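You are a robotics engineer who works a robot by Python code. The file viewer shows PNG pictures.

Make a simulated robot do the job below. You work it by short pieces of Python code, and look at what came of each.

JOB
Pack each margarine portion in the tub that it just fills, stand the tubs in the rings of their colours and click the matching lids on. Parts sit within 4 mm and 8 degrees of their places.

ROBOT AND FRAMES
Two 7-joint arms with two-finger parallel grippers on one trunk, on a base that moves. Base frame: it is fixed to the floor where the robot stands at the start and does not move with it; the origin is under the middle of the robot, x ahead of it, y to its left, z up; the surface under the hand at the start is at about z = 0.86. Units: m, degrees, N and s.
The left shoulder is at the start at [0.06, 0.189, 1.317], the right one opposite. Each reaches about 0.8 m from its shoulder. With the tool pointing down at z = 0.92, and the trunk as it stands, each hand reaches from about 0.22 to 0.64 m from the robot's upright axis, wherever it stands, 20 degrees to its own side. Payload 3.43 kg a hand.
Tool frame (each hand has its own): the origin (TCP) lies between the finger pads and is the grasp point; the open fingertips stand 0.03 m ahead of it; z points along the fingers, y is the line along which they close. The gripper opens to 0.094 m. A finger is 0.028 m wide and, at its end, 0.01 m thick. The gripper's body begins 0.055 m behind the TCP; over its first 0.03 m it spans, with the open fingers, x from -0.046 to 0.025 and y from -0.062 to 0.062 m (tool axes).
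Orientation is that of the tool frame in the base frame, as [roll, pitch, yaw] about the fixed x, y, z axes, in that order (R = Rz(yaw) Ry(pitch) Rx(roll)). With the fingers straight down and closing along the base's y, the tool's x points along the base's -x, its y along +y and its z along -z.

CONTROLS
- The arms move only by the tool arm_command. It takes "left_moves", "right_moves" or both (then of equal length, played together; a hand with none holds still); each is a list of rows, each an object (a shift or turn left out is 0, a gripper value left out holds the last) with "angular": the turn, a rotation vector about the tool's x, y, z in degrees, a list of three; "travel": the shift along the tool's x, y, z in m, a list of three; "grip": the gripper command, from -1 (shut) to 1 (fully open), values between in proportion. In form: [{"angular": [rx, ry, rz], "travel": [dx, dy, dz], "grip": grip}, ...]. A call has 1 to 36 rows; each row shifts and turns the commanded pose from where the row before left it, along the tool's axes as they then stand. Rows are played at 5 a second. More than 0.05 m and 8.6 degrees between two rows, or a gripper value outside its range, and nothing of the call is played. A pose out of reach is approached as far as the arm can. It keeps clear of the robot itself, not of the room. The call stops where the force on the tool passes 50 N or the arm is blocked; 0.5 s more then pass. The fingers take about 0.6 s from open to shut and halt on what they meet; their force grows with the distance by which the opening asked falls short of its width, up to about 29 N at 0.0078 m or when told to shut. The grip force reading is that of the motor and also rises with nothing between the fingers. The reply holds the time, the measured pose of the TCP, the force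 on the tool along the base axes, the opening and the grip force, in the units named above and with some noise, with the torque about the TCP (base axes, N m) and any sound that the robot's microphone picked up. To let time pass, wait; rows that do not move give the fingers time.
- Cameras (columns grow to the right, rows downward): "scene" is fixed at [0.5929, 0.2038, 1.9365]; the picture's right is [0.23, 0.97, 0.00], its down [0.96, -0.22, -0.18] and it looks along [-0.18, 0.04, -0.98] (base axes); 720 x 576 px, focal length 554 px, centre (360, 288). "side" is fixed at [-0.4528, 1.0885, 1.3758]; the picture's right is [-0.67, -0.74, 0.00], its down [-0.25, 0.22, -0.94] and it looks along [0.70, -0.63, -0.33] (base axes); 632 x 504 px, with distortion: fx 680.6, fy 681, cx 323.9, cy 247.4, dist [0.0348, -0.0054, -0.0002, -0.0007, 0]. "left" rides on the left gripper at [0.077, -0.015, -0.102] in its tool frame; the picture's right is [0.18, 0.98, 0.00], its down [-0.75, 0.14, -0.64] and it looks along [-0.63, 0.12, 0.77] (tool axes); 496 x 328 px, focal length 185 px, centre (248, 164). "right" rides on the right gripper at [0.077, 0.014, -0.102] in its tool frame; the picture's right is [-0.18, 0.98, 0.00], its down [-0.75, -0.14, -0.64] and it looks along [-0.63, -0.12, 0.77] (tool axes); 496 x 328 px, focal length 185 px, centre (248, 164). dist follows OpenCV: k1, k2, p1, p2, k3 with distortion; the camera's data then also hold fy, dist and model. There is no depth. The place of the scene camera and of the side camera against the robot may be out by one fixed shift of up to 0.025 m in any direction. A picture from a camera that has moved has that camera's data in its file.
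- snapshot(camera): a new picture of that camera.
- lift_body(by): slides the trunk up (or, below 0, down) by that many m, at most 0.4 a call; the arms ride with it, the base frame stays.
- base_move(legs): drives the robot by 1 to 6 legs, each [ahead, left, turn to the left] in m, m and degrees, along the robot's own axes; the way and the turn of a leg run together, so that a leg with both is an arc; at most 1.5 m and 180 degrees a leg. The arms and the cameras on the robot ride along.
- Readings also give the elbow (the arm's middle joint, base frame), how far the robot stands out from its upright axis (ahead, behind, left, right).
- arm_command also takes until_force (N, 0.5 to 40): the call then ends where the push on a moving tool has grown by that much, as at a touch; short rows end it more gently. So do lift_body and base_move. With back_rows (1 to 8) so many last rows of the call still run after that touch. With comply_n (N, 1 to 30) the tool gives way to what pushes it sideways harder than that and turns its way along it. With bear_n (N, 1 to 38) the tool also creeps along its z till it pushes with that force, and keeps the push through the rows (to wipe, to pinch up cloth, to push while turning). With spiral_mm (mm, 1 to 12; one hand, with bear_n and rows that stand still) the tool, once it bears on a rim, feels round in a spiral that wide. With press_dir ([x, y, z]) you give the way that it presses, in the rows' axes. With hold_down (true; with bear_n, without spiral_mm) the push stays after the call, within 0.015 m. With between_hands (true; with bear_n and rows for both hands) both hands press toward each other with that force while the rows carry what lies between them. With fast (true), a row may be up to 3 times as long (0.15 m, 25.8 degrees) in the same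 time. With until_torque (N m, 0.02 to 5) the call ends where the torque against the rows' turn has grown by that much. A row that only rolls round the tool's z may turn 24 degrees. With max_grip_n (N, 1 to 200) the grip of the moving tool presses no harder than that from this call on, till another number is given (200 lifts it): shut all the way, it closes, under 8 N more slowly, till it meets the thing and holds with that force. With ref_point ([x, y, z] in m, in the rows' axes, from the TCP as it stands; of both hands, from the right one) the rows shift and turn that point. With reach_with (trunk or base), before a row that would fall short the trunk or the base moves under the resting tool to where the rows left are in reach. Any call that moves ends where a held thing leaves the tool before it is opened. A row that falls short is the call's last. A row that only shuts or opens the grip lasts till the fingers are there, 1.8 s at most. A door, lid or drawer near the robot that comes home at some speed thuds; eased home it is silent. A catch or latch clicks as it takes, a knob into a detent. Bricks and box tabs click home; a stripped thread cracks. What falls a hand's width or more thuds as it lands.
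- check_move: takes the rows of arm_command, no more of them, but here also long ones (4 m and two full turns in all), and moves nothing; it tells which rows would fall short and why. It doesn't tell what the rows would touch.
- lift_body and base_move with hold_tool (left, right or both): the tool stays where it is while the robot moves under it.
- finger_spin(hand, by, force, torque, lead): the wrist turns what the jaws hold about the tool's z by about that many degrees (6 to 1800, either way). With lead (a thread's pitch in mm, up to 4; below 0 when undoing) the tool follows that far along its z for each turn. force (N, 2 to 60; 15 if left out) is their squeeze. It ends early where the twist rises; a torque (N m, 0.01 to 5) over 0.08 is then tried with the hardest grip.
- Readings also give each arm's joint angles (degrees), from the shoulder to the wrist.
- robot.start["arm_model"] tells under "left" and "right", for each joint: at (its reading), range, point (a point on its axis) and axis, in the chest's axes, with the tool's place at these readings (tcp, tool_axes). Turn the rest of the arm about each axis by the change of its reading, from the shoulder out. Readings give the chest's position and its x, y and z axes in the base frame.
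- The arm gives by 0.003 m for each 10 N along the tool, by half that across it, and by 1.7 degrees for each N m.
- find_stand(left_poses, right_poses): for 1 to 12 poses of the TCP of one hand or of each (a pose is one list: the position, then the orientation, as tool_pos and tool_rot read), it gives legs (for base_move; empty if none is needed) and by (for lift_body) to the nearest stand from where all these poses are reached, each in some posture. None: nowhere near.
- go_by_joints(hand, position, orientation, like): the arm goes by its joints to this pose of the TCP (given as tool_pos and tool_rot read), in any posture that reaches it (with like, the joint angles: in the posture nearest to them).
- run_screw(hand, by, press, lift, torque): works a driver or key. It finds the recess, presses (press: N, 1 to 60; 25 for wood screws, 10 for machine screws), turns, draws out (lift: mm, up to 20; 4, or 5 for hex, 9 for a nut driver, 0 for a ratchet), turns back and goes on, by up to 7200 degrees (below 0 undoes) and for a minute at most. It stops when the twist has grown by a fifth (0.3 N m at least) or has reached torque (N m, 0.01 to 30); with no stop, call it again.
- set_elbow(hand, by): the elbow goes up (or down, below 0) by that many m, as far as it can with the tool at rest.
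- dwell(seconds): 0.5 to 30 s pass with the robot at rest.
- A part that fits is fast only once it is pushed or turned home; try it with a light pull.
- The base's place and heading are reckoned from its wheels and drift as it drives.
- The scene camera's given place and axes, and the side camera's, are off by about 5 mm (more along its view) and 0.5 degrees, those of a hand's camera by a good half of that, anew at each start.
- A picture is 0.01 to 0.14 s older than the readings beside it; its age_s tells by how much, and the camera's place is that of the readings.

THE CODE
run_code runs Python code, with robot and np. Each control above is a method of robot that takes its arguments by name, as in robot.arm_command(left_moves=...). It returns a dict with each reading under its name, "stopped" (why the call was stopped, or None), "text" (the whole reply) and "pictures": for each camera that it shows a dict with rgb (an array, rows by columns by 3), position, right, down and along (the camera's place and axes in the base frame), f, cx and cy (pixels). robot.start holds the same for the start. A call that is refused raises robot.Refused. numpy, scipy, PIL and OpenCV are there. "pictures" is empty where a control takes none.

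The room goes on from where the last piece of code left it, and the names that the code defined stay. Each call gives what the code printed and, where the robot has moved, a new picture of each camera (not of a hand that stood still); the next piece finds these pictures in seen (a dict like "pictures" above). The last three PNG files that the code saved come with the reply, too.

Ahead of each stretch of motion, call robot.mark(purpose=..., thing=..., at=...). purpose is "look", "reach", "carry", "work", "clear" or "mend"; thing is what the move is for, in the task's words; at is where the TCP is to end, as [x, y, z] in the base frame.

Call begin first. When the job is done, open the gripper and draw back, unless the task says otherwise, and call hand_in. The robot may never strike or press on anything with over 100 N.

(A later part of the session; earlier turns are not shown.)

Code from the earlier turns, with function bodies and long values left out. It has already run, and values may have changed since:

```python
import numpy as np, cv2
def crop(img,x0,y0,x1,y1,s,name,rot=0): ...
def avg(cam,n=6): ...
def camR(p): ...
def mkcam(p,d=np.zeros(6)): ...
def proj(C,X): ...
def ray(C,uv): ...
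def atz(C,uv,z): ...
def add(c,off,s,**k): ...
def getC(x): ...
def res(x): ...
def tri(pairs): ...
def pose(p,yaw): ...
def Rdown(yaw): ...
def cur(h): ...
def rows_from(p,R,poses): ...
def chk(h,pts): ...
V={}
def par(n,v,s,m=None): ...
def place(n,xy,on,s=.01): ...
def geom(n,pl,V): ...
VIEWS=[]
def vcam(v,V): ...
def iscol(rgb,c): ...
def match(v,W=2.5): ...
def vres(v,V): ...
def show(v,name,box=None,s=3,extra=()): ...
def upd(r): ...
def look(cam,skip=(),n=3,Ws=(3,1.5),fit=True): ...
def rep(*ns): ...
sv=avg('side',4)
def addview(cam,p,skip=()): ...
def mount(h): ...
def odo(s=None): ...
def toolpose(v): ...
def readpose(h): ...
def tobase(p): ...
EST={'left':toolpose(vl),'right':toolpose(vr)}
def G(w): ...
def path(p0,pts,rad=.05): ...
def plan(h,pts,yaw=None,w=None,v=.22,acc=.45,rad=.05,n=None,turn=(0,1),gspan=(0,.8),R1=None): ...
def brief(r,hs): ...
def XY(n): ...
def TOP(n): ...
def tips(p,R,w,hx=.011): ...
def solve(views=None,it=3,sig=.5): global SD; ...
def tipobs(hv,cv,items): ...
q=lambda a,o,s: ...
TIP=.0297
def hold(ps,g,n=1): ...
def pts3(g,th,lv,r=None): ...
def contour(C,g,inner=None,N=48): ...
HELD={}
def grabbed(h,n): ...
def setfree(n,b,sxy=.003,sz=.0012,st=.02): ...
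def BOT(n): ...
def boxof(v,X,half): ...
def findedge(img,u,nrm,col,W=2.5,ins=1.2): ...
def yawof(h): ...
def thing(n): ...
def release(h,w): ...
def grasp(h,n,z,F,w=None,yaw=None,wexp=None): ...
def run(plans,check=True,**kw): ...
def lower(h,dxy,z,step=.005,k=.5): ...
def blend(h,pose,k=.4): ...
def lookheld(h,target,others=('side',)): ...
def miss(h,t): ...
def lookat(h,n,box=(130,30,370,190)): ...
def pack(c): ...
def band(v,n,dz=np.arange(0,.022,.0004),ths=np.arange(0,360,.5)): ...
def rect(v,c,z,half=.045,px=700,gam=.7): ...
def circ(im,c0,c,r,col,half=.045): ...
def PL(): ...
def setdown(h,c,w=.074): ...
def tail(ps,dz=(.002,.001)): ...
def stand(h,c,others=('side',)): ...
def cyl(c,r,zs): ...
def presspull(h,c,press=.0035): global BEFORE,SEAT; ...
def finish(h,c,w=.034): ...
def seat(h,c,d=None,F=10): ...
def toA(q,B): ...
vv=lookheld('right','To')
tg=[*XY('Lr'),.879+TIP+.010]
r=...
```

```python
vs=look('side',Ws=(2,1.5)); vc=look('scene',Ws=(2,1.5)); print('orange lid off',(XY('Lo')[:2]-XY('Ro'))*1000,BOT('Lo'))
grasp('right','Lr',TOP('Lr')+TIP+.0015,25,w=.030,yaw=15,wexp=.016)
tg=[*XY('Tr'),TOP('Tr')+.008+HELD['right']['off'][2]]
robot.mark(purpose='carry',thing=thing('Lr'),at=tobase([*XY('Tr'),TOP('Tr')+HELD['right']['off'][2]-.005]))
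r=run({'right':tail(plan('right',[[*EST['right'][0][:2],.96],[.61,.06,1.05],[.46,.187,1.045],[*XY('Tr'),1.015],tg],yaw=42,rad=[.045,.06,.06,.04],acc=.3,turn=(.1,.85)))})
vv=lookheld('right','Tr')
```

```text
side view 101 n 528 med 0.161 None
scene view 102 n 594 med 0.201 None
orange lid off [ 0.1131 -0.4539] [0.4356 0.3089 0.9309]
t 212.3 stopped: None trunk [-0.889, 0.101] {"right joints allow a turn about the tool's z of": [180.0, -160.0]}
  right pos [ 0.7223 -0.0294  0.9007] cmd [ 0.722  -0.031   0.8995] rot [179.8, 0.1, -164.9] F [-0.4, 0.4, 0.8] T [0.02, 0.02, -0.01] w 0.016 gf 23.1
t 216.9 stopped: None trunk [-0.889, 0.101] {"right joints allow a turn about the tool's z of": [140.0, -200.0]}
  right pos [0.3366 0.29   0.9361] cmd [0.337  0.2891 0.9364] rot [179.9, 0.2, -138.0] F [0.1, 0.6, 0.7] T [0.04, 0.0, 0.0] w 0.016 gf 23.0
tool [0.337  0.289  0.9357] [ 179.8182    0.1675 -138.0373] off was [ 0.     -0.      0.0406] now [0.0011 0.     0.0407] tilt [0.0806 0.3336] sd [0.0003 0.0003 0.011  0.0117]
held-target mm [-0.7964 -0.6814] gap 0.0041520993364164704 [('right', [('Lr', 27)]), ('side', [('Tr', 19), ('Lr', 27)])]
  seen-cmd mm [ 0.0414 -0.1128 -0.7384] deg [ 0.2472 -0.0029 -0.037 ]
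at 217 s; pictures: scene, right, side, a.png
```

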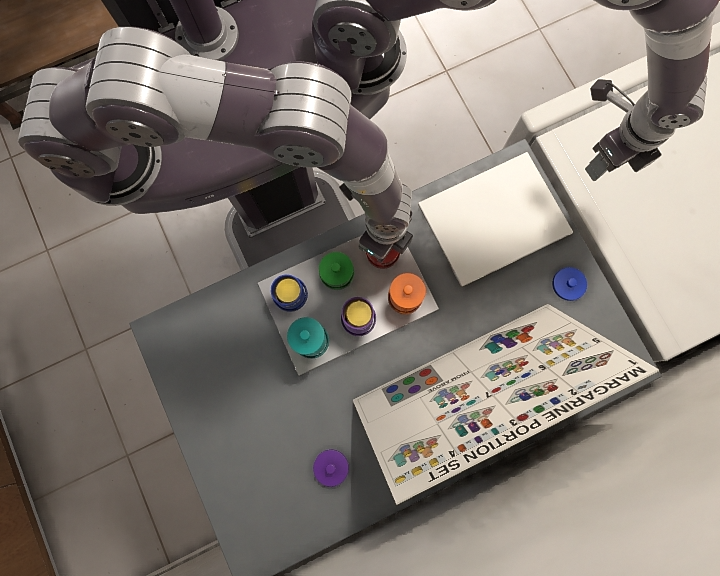

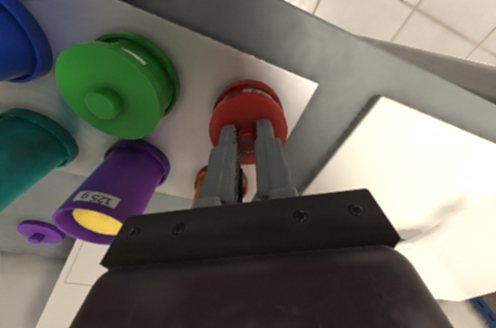

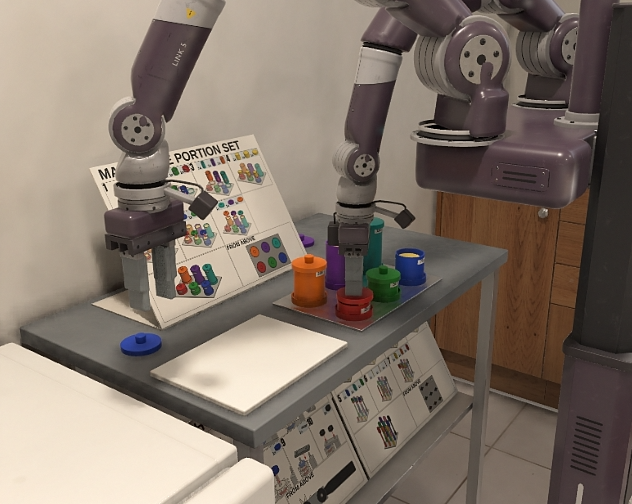

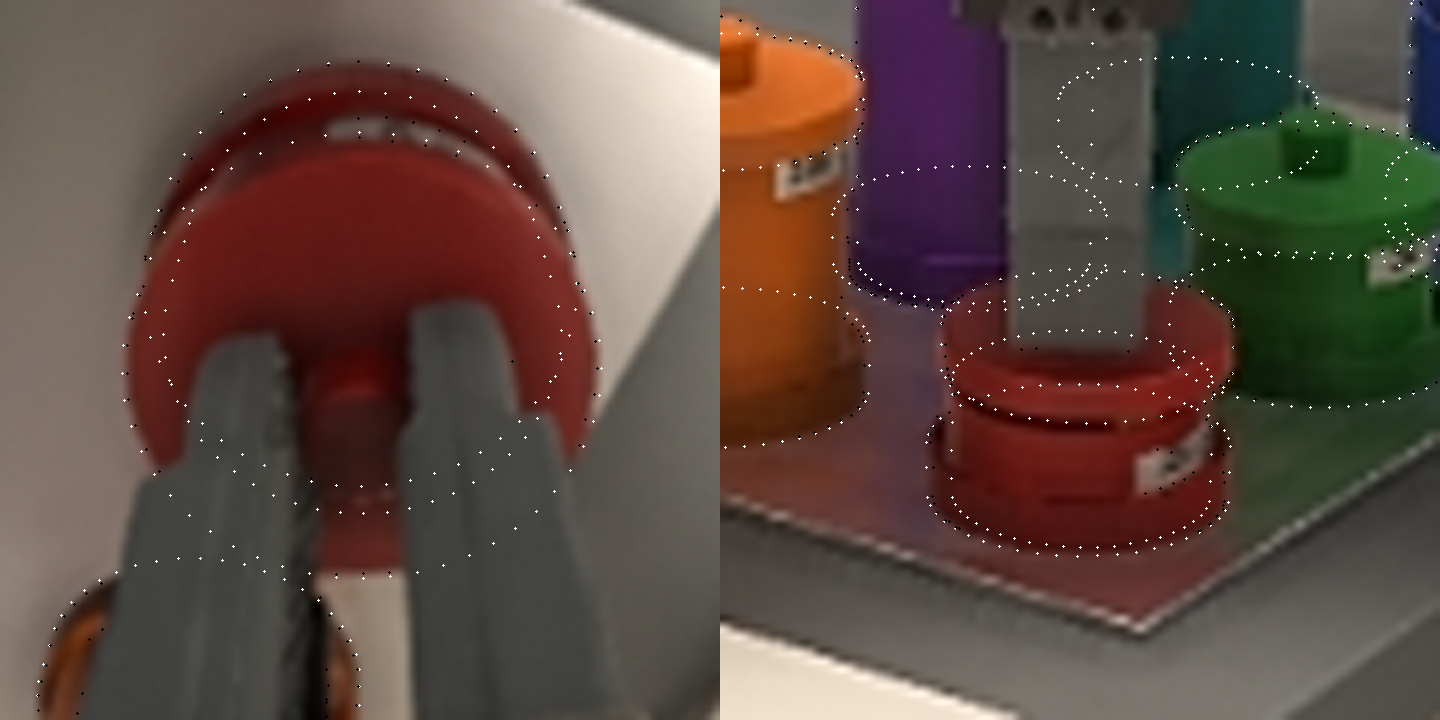

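```python
r=seat('right','r')
vv=lookheld('right','Tr')
if r.get('heard')=='snap' and BOT('Lr')[2]-TOP('Tr')<-.0045: r=presspull('right','r',press=0)
```

```text
shift [0.0008 0.0007] rim-level z 0.9315058916953608
t 219.3 stopped: stopped in row 9 (right hand): the force on the tool changed by as much as was asked; the commanded pose now lies on the row's line, as far along as the tool got trunk [-0.889, 0.101] {"right joints allow a turn about the tool's z of": [140.0, -200.0], 'heard': 'snap', 'stopped in row 9 (right hand)': "the force on the tool changed by as much as was asked; the commanded pose now lies on the row's line, as far along as the tool got"}
  right pos [0.3388 0.2892 0.9265] cmd [0.3388 0.2892 0.9265] rot [179.9, 0.1, -138.0] F [0.2, -0.5, 1.8] T [0.06, 0.02, 0.01] w 0.0162 gf 22.4
tool [0.3384 0.289  0.9259] [ 179.837     0.1281 -138.0372] off was [0.0011 0.     0.0407] now [0.0014 0.0001 0.0407] tilt [-0.0346  0.1291] sd [0.0003 0.0003 0.0101 0.0116]
held-target mm [ 0.2982 -0.802 ] gap -0.00565596159007975 [('right', [('Lr', 22)]), ('side', [('Tr', 11), ('Lr', 29)])]
  seen-cmd mm [ 0.6089 -0.7705  0.0632] deg [ 0.1574  0.0144 -0.0222]
t 220.4 stopped: None trunk [-0.889, 0.101] {'left_mean force': [-0.29, -0.06, 0.25], 'right_mean force': [-0.22, 0.15, -0.45], "right joints allow a turn about the tool's z of": [140.0, -200.0]}
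  right pos [0.3389 0.2894 0.9282] cmd [0.3381 0.2895 0.9303] rot [179.9, 0.2, -138.0] F [-0.2, -0.4, -0.2] T [-0.02, -0.01, -0.02] w 0.0162 gf 22.2
at 220 s; pictures: scene, right, side, a.png, b.png
```

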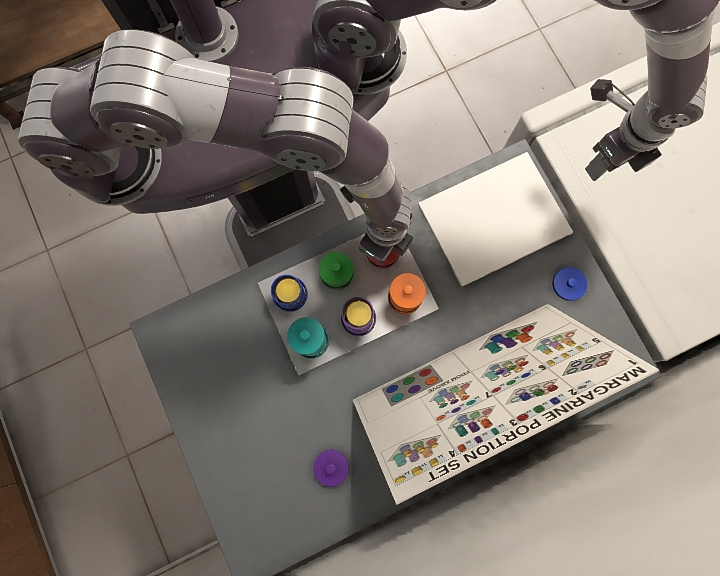

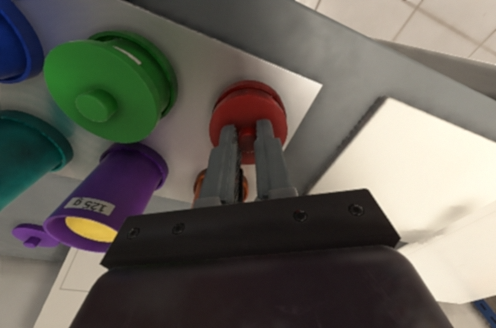

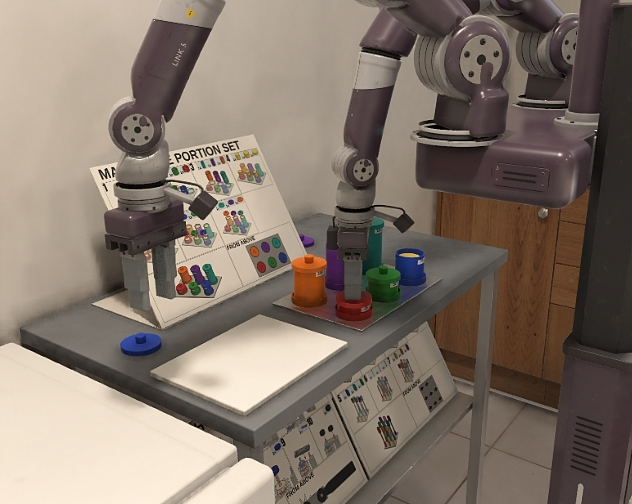

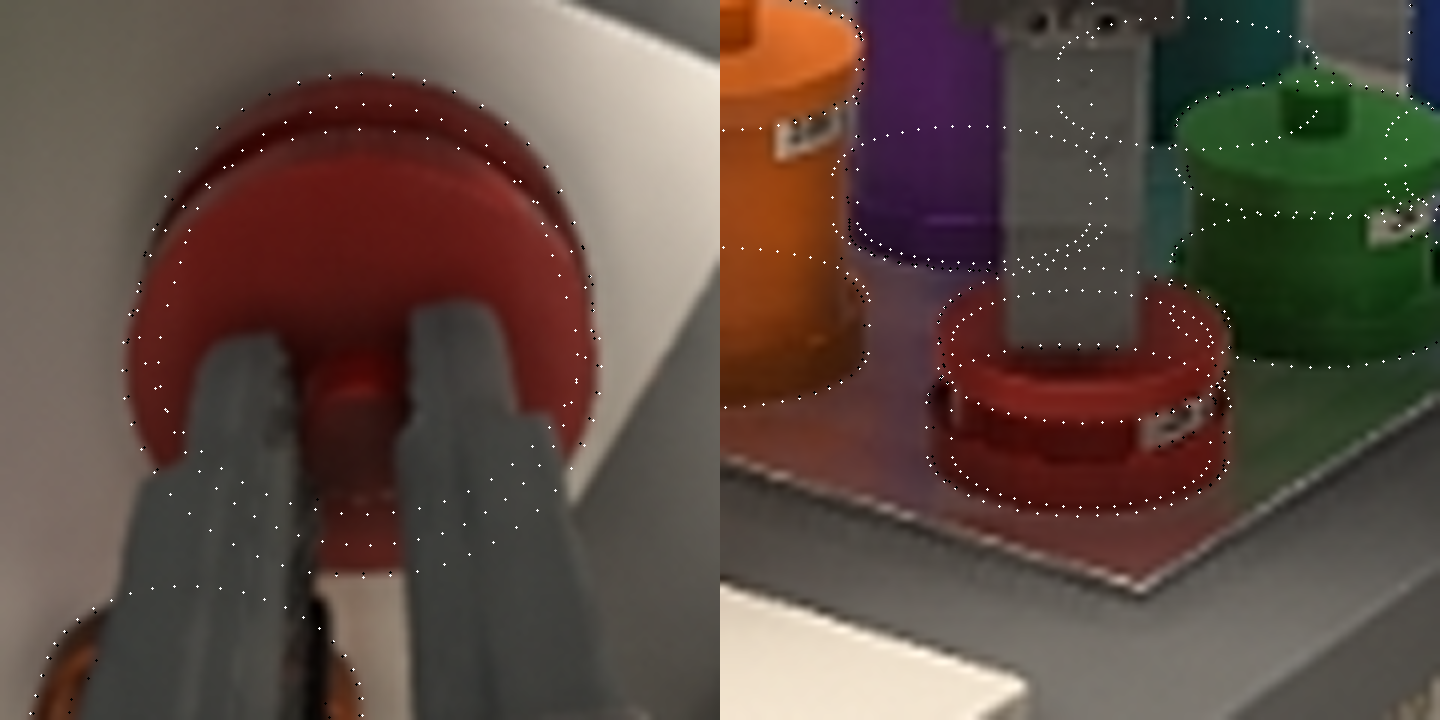

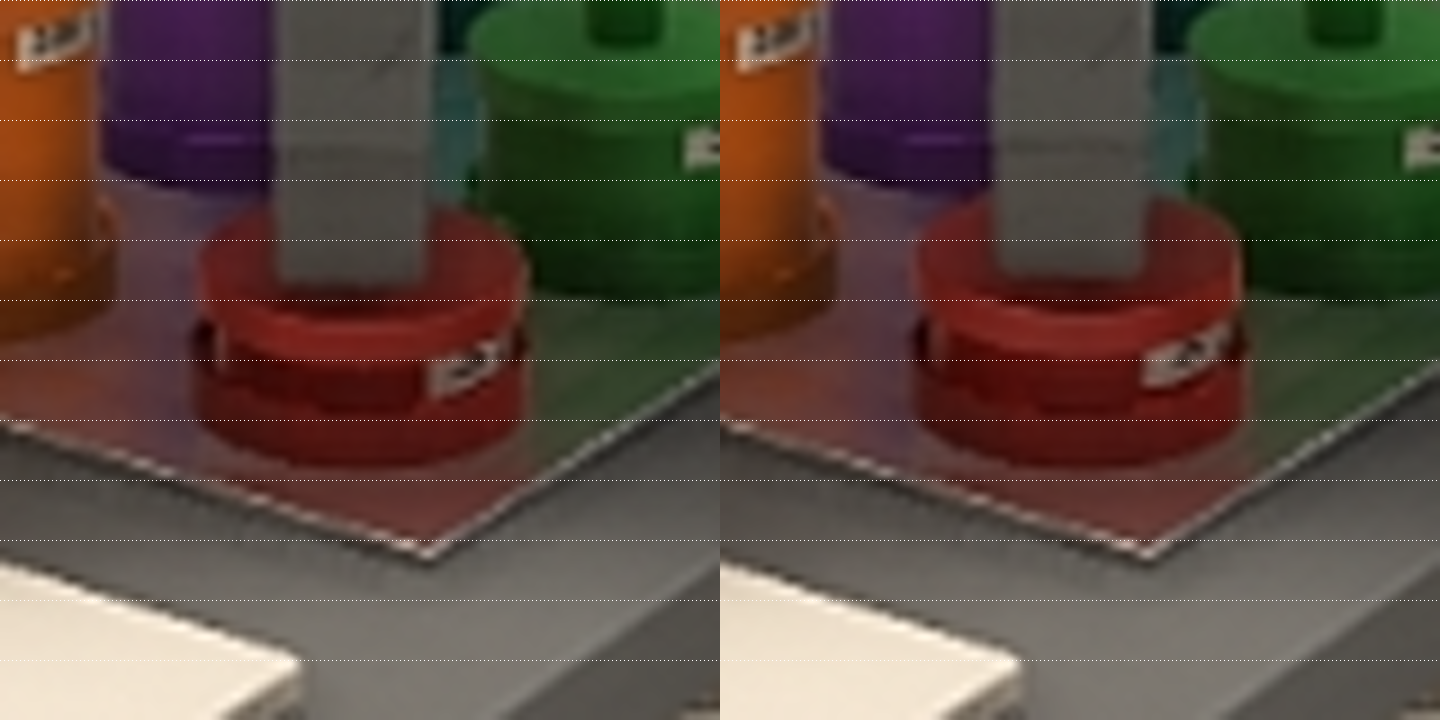

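```python
SEAT[2]+=.0008
finish('right','r')
Cs,Cd=vcam(VIEWS[0],V),vcam(VIEWS[1],V)
BR=tri([(Cs,(353,400)),(Cd,(309.6,259.7))]); BL=tri([(Cs,(547.5,303.7)),(Cd,(162,329))]); TR=tri([(Cs,(396,505)),(Cd,(253.5,134.5))])
e=(BL-BR)/np.linalg.norm(BL-BR); print(BR,TR,e,np.degrees(np.arctan2(-e[0],e[1])))
print('lid to card edge',(BR[:2]-XY('Lp'))@e[:2],(TR[:2]-XY('Lp'))@e[:2])
p,R=toolpose(VIEWS[4]); t=np.linspace(0,1,12)[:,None]
X=np.vstack([np.array([sx,sy*.062,-.055])*(1-t)+np.array([sx,sy*.062,-.22])*t for sx in(-.025,.025) for sy in(-1,1)])
vq=dict(cam='side',p=sv,objs={},id=-1,stand=0,m=[],R0=camR(sv)); show(vq,'a.png',(200,0,350,225),5,extra=[p+R.apply(X)])
```

```text
shift [ 0.0009  0.0006 -0.0043]
t 221.2 stopped: None trunk [-0.889, 0.101] {"right joints allow a turn about the tool's z of": [140.0, -200.0]}
  right pos [0.3387 0.29   0.9258] cmd [0.3389 0.2901 0.926 ] rot [179.9, 0.1, -138.0] F [-0.9, -1.1, 2.3] T [-0.06, 0.06, -0.02] w 0.0162 gf 22.6
t 221.8 stopped: None trunk [-0.889, 0.101] {'left_mean force': [0.24, 0.32, 0.43], 'right_mean force': [-0.25, -0.5, 1.35], "right joints allow a turn about the tool's z of": [140.0, -200.0]}
  right pos [0.3403 0.2912 0.9253] cmd [0.3389 0.2901 0.926 ] rot [179.9, 0.1, -138.0] F [1.0, 0.1, 1.7] T [-0.01, -0.1, 0.0] w 0.0342 gf 0.6
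[0.6023 0.165  0.8653] [0.7498 0.1952 1.1238] [-0.2119  0.9773 -0.0024] 12.233519564156772
lid to card edge 0.08981736444449161 0.08817190586852225
at 222 s; pictures: scene, right, side, a.png
```

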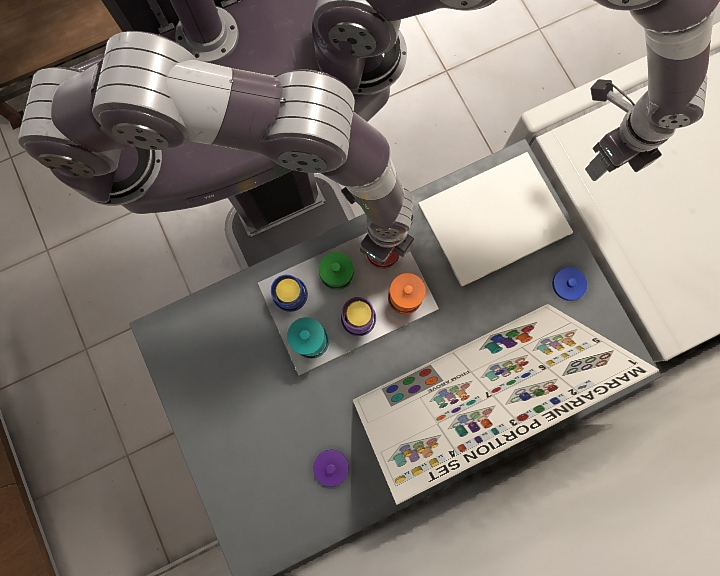

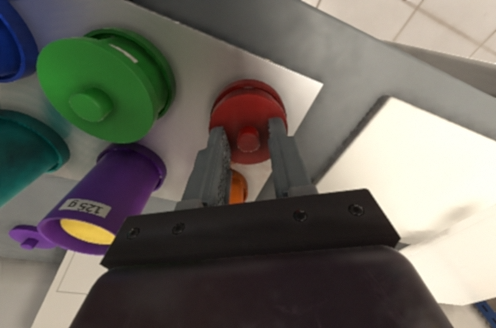

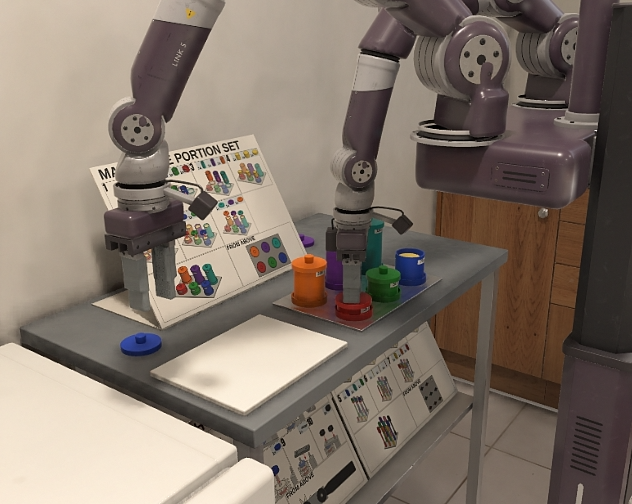

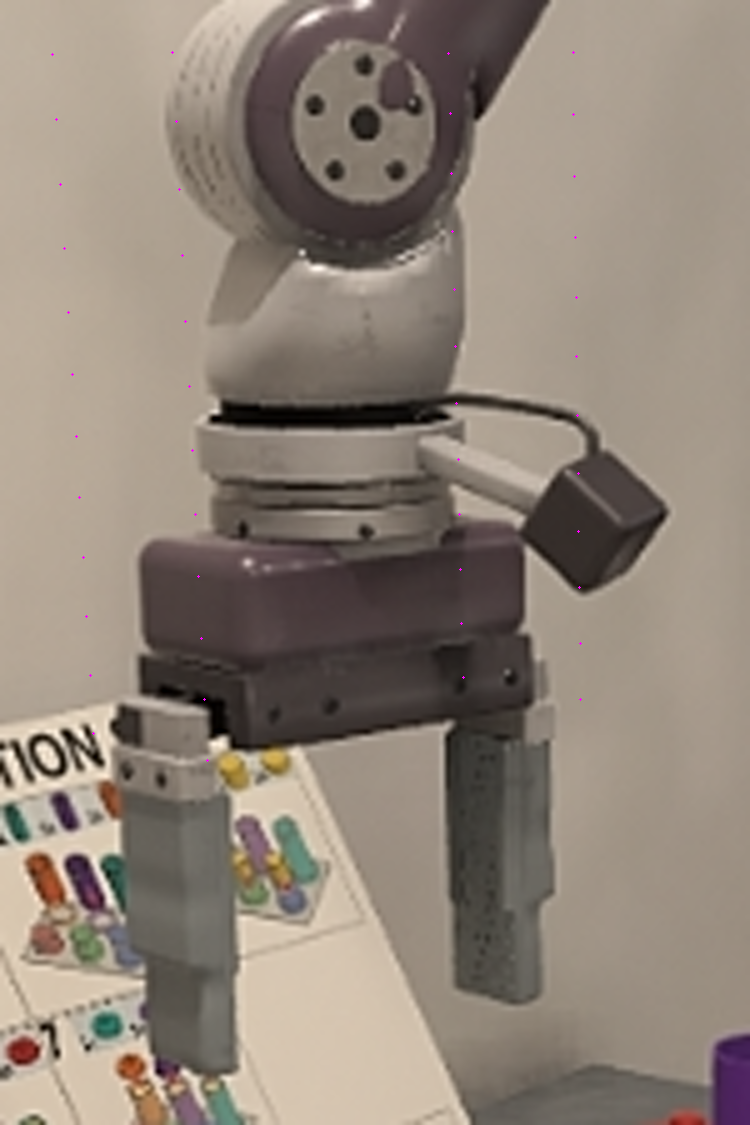

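```python
tg=[*XY('Lp'),.879+TIP+.010]
robot.mark(purpose='reach',thing=thing('Lp'),at=tobase([*XY('Lp'),TOP('Lp')+TIP+.001]))
r=run({'right':tail(plan('right',[[*EST['right'][0][:2],1.015],[.46,.18,1.04],[.57,.09,1.035],[XY('Lp')[0],XY('Lp')[1]-.004,.97],tg],yaw=12,rad=[.04,.06,.06,.035],turn=(.2,.7)))})
vr=lookat('right','Lp')
vs=look('side',Ws=(2,1.5)); vc=look('scene',Ws=(2,1.5)); print('red lid off',(XY('Lr')[:2]-XY('Rr'))*1000,BOT('Lr'))
```

```text
t 225.7 stopped: None trunk [-0.889, 0.101] {"right joints allow a turn about the tool's z of": [160.0, -180.0]}
  right pos [0.7122 0.0957 0.916 ] cmd [0.7123 0.0969 0.9157] rot [-179.9, -0.1, -168.0] F [-0.3, 0.7, 0.2] T [0.0, 0.01, 0.02] w 0.0343 gf 0.0
right view 107 n 34 med 0.134 [-0.0006  0.0001 -0.0001 -0.0002 -0.0004 -0.0001]
  seen-cmd mm [-0.7993 -1.4907  0.9064] deg [-0.1124  0.1014  0.0272]
Lp [0.7123 0.0969] 0.8683315344515242 est [0.7119 0.0963 0.9161]
side view 108 n 468 med 0.175 None
scene view 109 n 522 med 0.266 None
red lid off [0.7008 0.0661] [0.3384 0.2893 0.8853]
at 226 s; pictures: scene, right, side, a.png
```

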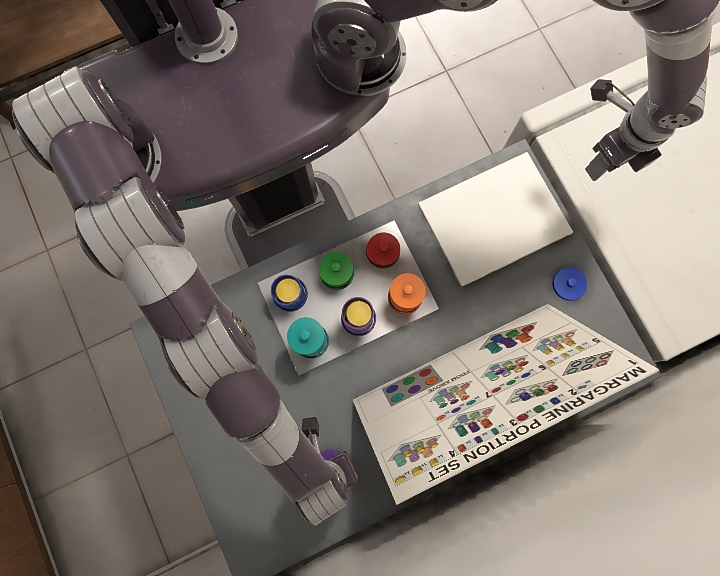

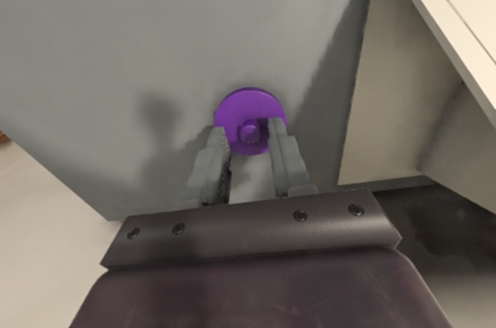

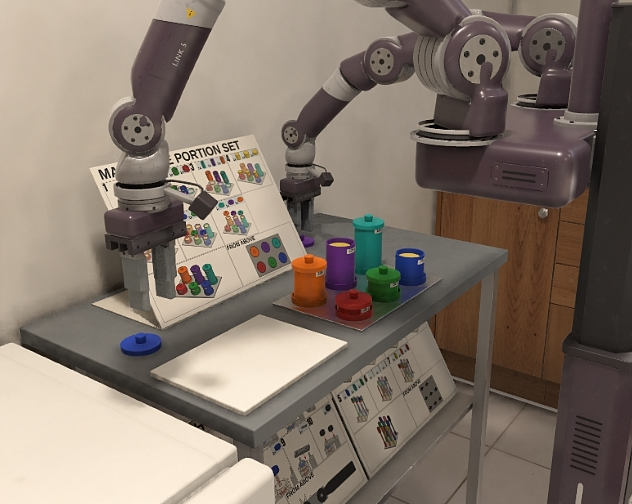

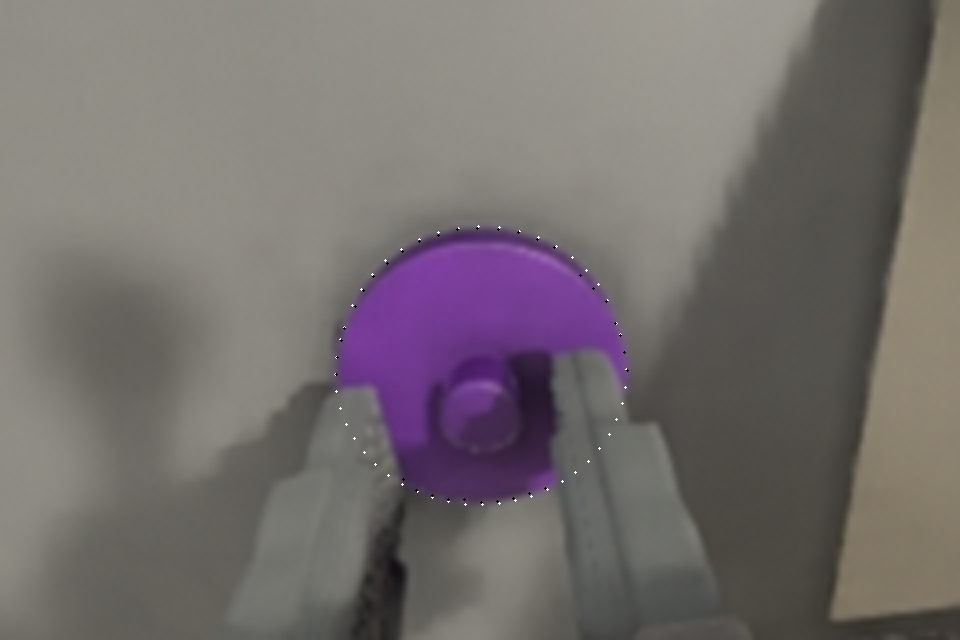

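```python
grasp('right','Lp',TOP('Lp')+TIP+.0015,25,w=.030,yaw=12,wexp=.016)
tg=[*XY('Tp'),TOP('Tp')+.008+HELD['right']['off'][2]]
robot.mark(purpose='carry',thing=thing('Lp'),at=tobase([*XY('Tp'),TOP('Tp')+HELD['right']['off'][2]-.005]))
r=run({'right':tail(plan('right',[[*EST['right'][0][:2],.955],[.59,.085,1.045],[*XY('Tp'),1.045],tg],yaw=20,rad=[.04,.05,.035],acc=.3,turn=(.5,.9)))})
vv=lookheld('right','Tp')
```

```text
t 227.7 stopped: None trunk [-0.889, 0.101] {"right joints allow a turn about the tool's z of": [160.0, -180.0]}
  right pos [0.71   0.096  0.9005] cmd [0.7122 0.0969 0.8995] rot [-179.6, 0.1, -168.1] F [-0.4, -0.8, 0.2] T [-0.04, 0.0, 0.0] w 0.0159 gf 22.0
t 230.9 stopped: None trunk [-0.889, 0.101] {"right joints allow a turn about the tool's z of": [140.0, -200.0]}
  right pos [0.4544 0.2118 0.9976] cmd [0.4547 0.2107 0.9972] rot [-179.8, -0.1, -160.0] F [-0.3, 0.5, 0.0] T [0.02, 0.01, 0.01] w 0.0159 gf 22.2
tool [0.4536 0.2112 0.9967] [-179.8063   -0.0387 -160.1188] off was [ 0.     -0.      0.0406] now [-0.0018  0.      0.0413] tilt [-0.2066  0.0299] sd [0.0003 0.0003 0.0104 0.0118]
held-target mm [0.5931 0.9431] gap 0.0038075152943419788 [('right', [('Tp', 20), ('Lp', 31)]), ('side', [('Tp', 51), ('Lp', 27)])]
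  seen-cmd mm [-1.1073  0.48   -0.509 ] deg [-0.1953 -0.0297 -0.1188]
at 231 s; pictures: scene, right, side, a.png
```

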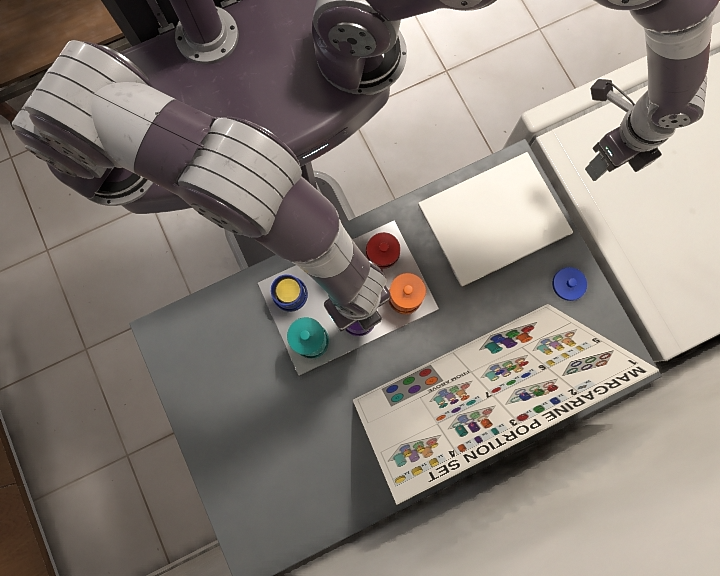

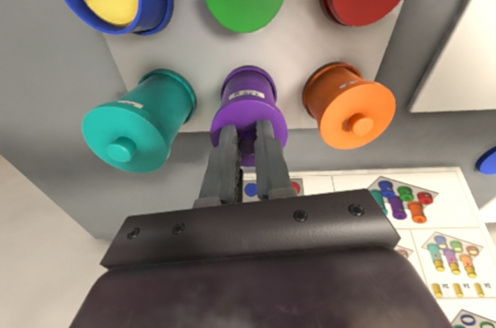

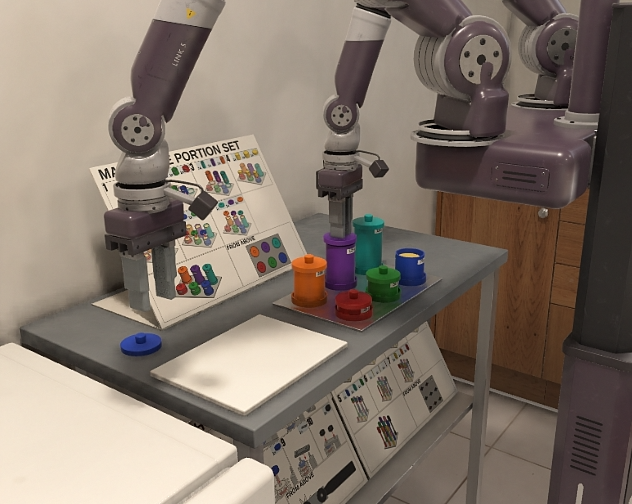

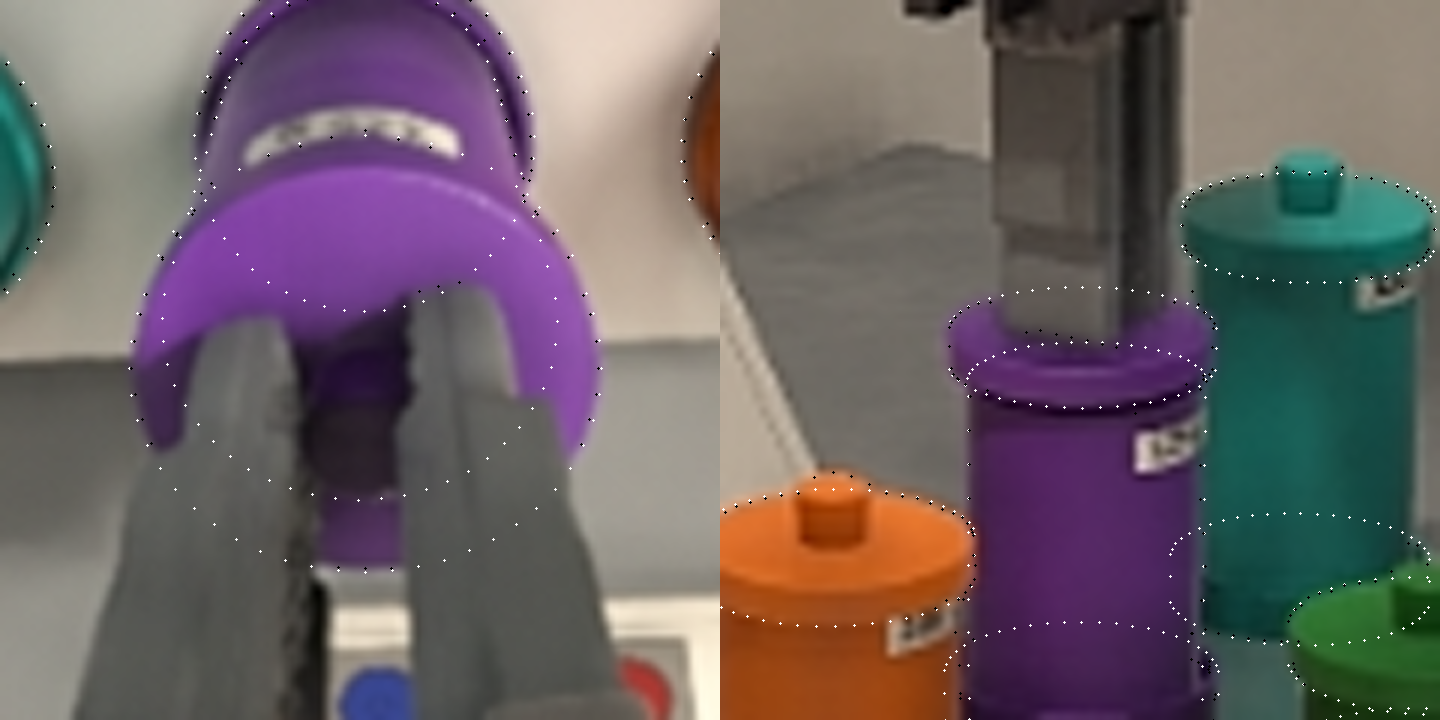

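```python
blend('right',toolpose(vv[0]),.3)
r=seat('right','p')
vv=lookheld('right','Tp')
if r.get('heard')=='snap' and BOT('Lp')[2]-TOP('Tp')<-.0045: r=presspull('right','p',press=0)
```

```text
seen-cmd mm [-0.6644  0.288  -0.3054] deg [-0.1172 -0.0178 -0.0713]
shift [-0.001  -0.0008] rim-level z 0.9928898914397665
t 233.2 stopped: stopped in row 9 (right hand): the force on the tool changed by as much as was asked; the commanded pose now lies on the row's line, as far along as the tool got trunk [-0.889, 0.101] {"right joints allow a turn about the tool's z of": [140.0, -200.0], 'heard': 'snap', 'stopped in row 9 (right hand)': "the force on the tool changed by as much as was asked; the commanded pose now lies on the row's line, as far along as the tool got"}
  right pos [0.4534 0.2105 0.9873] cmd [0.4534 0.2105 0.9873] rot [-179.8, -0.2, -160.0] F [-1.0, -0.4, 0.3] T [0.0, 0.02, 0.04] w 0.0159 gf 22.0
tool [0.4533 0.2105 0.9871] [-179.7926   -0.1562 -160.1303] off was [-0.0018  0.      0.0413] now [-0.002   0.0001  0.0414] tilt [0.1953 0.1615] sd [0.0003 0.0003 0.0095 0.0115]
held-target mm [0.4945 0.2781] gap -0.005815754168351339 [('right', [('Tp', 19), ('Lp', 24)]), ('side', [('Tp', 51), ('Lp', 32)])]
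  seen-cmd mm [0.2878 0.3698 0.5425] deg [-0.1915  0.0848 -0.0612]
t 234.4 stopped: None trunk [-0.889, 0.101] {'left_mean force': [-0.04, -0.44, -0.18], 'right_mean force': [0.08, 0.21, -1.76], "right joints allow a turn about the tool's z of": [140.0, -200.0]}
  right pos [0.4534 0.2099 0.9913] cmd [0.4532 0.2103 0.9913] rot [-179.8, -0.1, -160.1] F [0.5, -0.1, -2.1] T [0.02, 0.02, 0.01] w 0.0159 gf 22.0
at 234 s; pictures: scene, right, side, a.png, b.png
```

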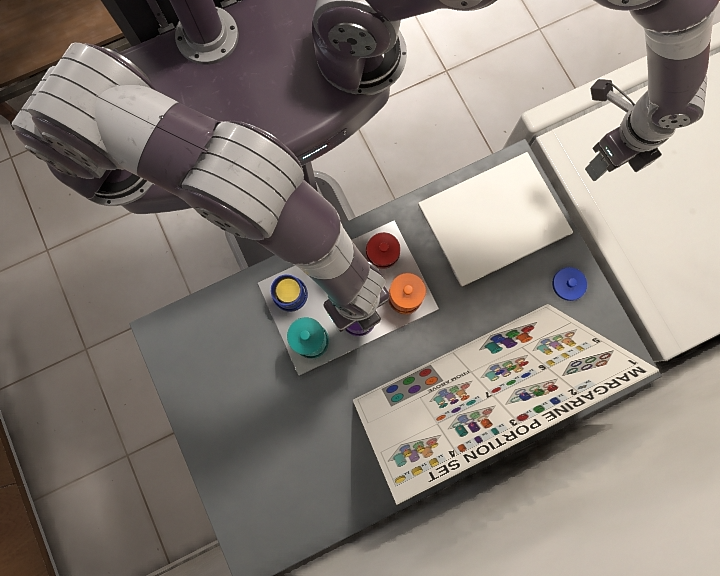

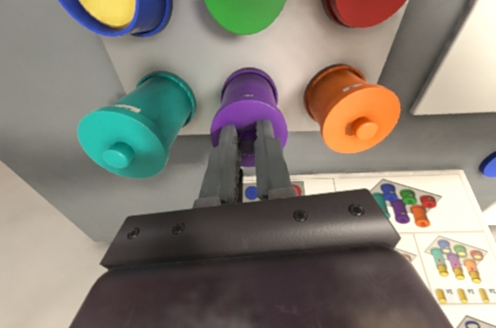

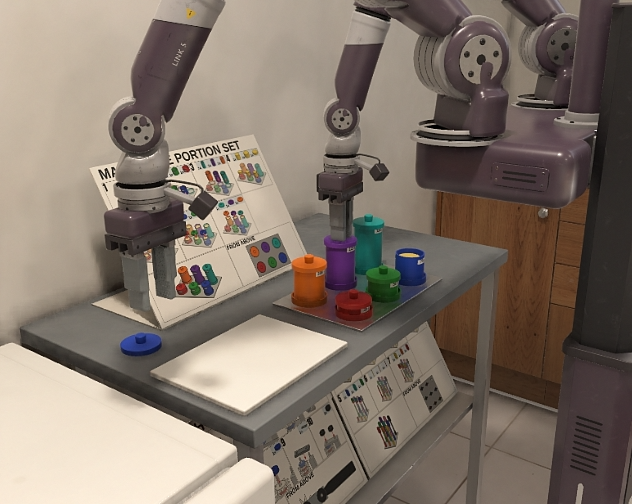

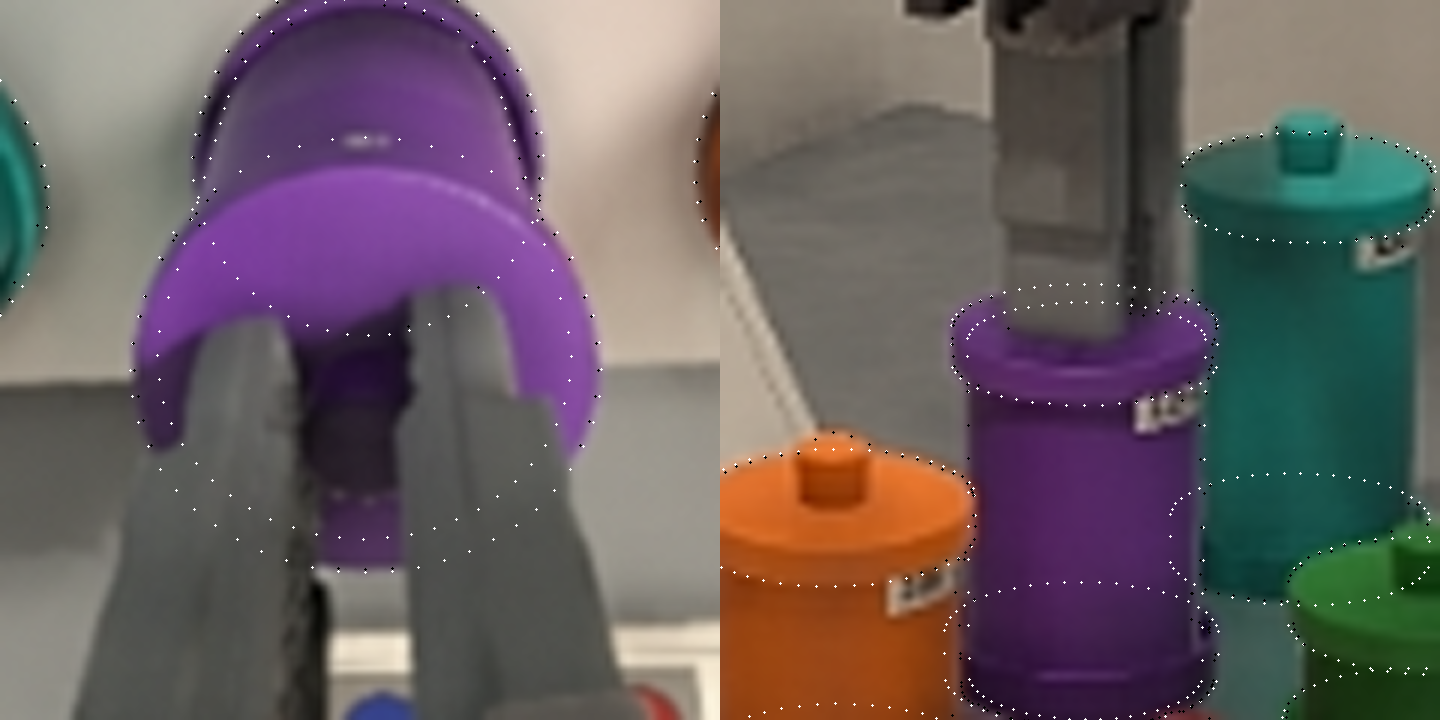

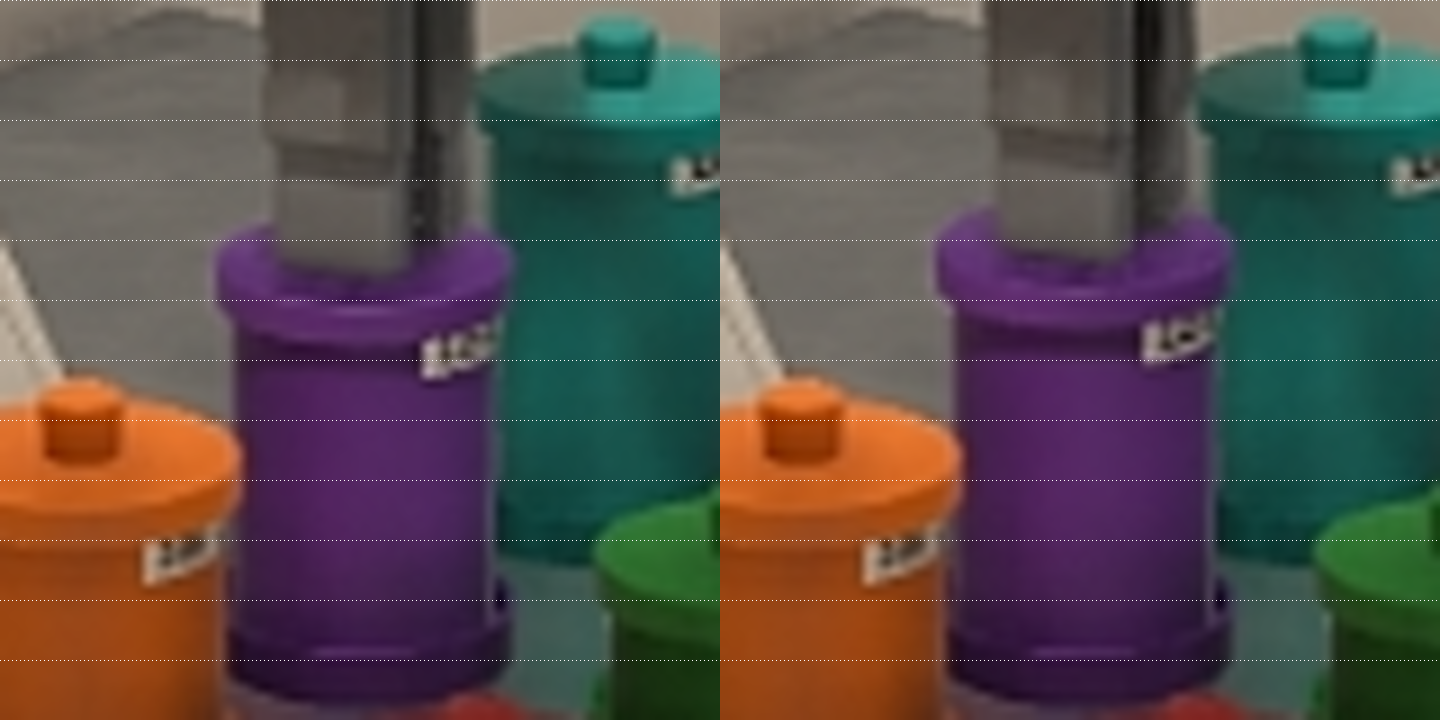

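```python
SEAT[2]+=.0006
finish('right','p')
tg=[.52,-.26,1.10]
robot.mark(purpose='clear',thing=thing('Lp'),at=tobase(tg))
r=run({'right':plan('right',[[*EST['right'][0][:2],1.06],tg],yaw=15,w=.094,rad=.04,turn=(.1,1),gspan=(.15,.8))})
tg=[*XY('Lb'),.879+TIP+.010]
robot.mark(purpose='reach',thing=thing('Lb'),at=tobase([*XY('Lb'),TOP('Lb')+TIP+.001]))
r=run({'left':tail(plan('left',[[*XY('Lb'),.97],tg],yaw=15,w=.034,rad=.04))})
vl=lookat('left','Lb')
vs=look('side',Ws=(2,1.5)); vc=look('scene',Ws=(2,1.5)); print('purple lid off',(XY('Lp')[:2]-XY('Rp'))*1000,BOT('Lp'))
```

```text
shift [ 0.0004  0.0006 -0.0045]
t 235.2 stopped: None trunk [-0.889, 0.101] {"right joints allow a turn about the tool's z of": [140.0, -200.0]}
  right pos [0.4535 0.2108 0.9875] cmd [0.4536 0.2109 0.9868] rot [-179.8, -0.2, -159.9] F [-1.5, -0.2, 2.6] T [-0.02, 0.05, 0.0] w 0.0159 gf 22.1
t 235.8 stopped: None trunk [-0.889, 0.101] {'left_mean force': [-0.12, 0.01, 0.14], 'right_mean force': [-0.3, -0.03, 0.71], "right joints allow a turn about the tool's z of": [140.0, -200.0]}
  right pos [0.4546 0.2118 0.9856] cmd [0.4536 0.2109 0.9868] rot [-179.8, -0.2, -160.1] F [-0.2, -0.4, -0.5] T [0.03, 0.0, -0.02] w 0.0337 gf 0.1
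t 239.2 stopped: None trunk [-0.889, 0.101] {"right joints allow a turn about the tool's z of": [210.0, -120.0]}
  right pos [ 0.5198 -0.2574  1.0988] cmd [ 0.52 -0.26  1.1 ] rot [179.9, 0.1, -165.0] F [0.2, -0.5, -0.3] T [0.0, -0.03, -0.02] w 0.0922 gf 0.0
t 241.7 stopped: None trunk [-0.889, 0.101] {"left joints allow a turn about the tool's z of": [140.0, -200.0]}
  left pos [0.4883 0.625  0.9157] cmd [0.4863 0.6281 0.9157] rot [-179.9, 0.1, -164.6] F [0.3, -0.4, 0.1] T [0.05, -0.01, -0.01] w 0.0333 gf 0.0
left view 114 n 35 med 0.116 [ 0.0006  0.      0.0007 -0.      0.0005  0.0001]
  seen-cmd mm [ 1.6137 -3.0549 -1.1182] deg [-0.031  -0.1122  0.2382]
Lb [0.4863 0.6281] 0.8683565058584838 est [0.4869 0.6269 0.9153]
side view 115 n 403 med 0.161 None
scene view 116 n 518 med 0.284 None
purple lid off [-0.0923 -0.3588] [0.4553 0.2112 0.946 ]
at 242 s; pictures: scene, right, left, side, a.png
```

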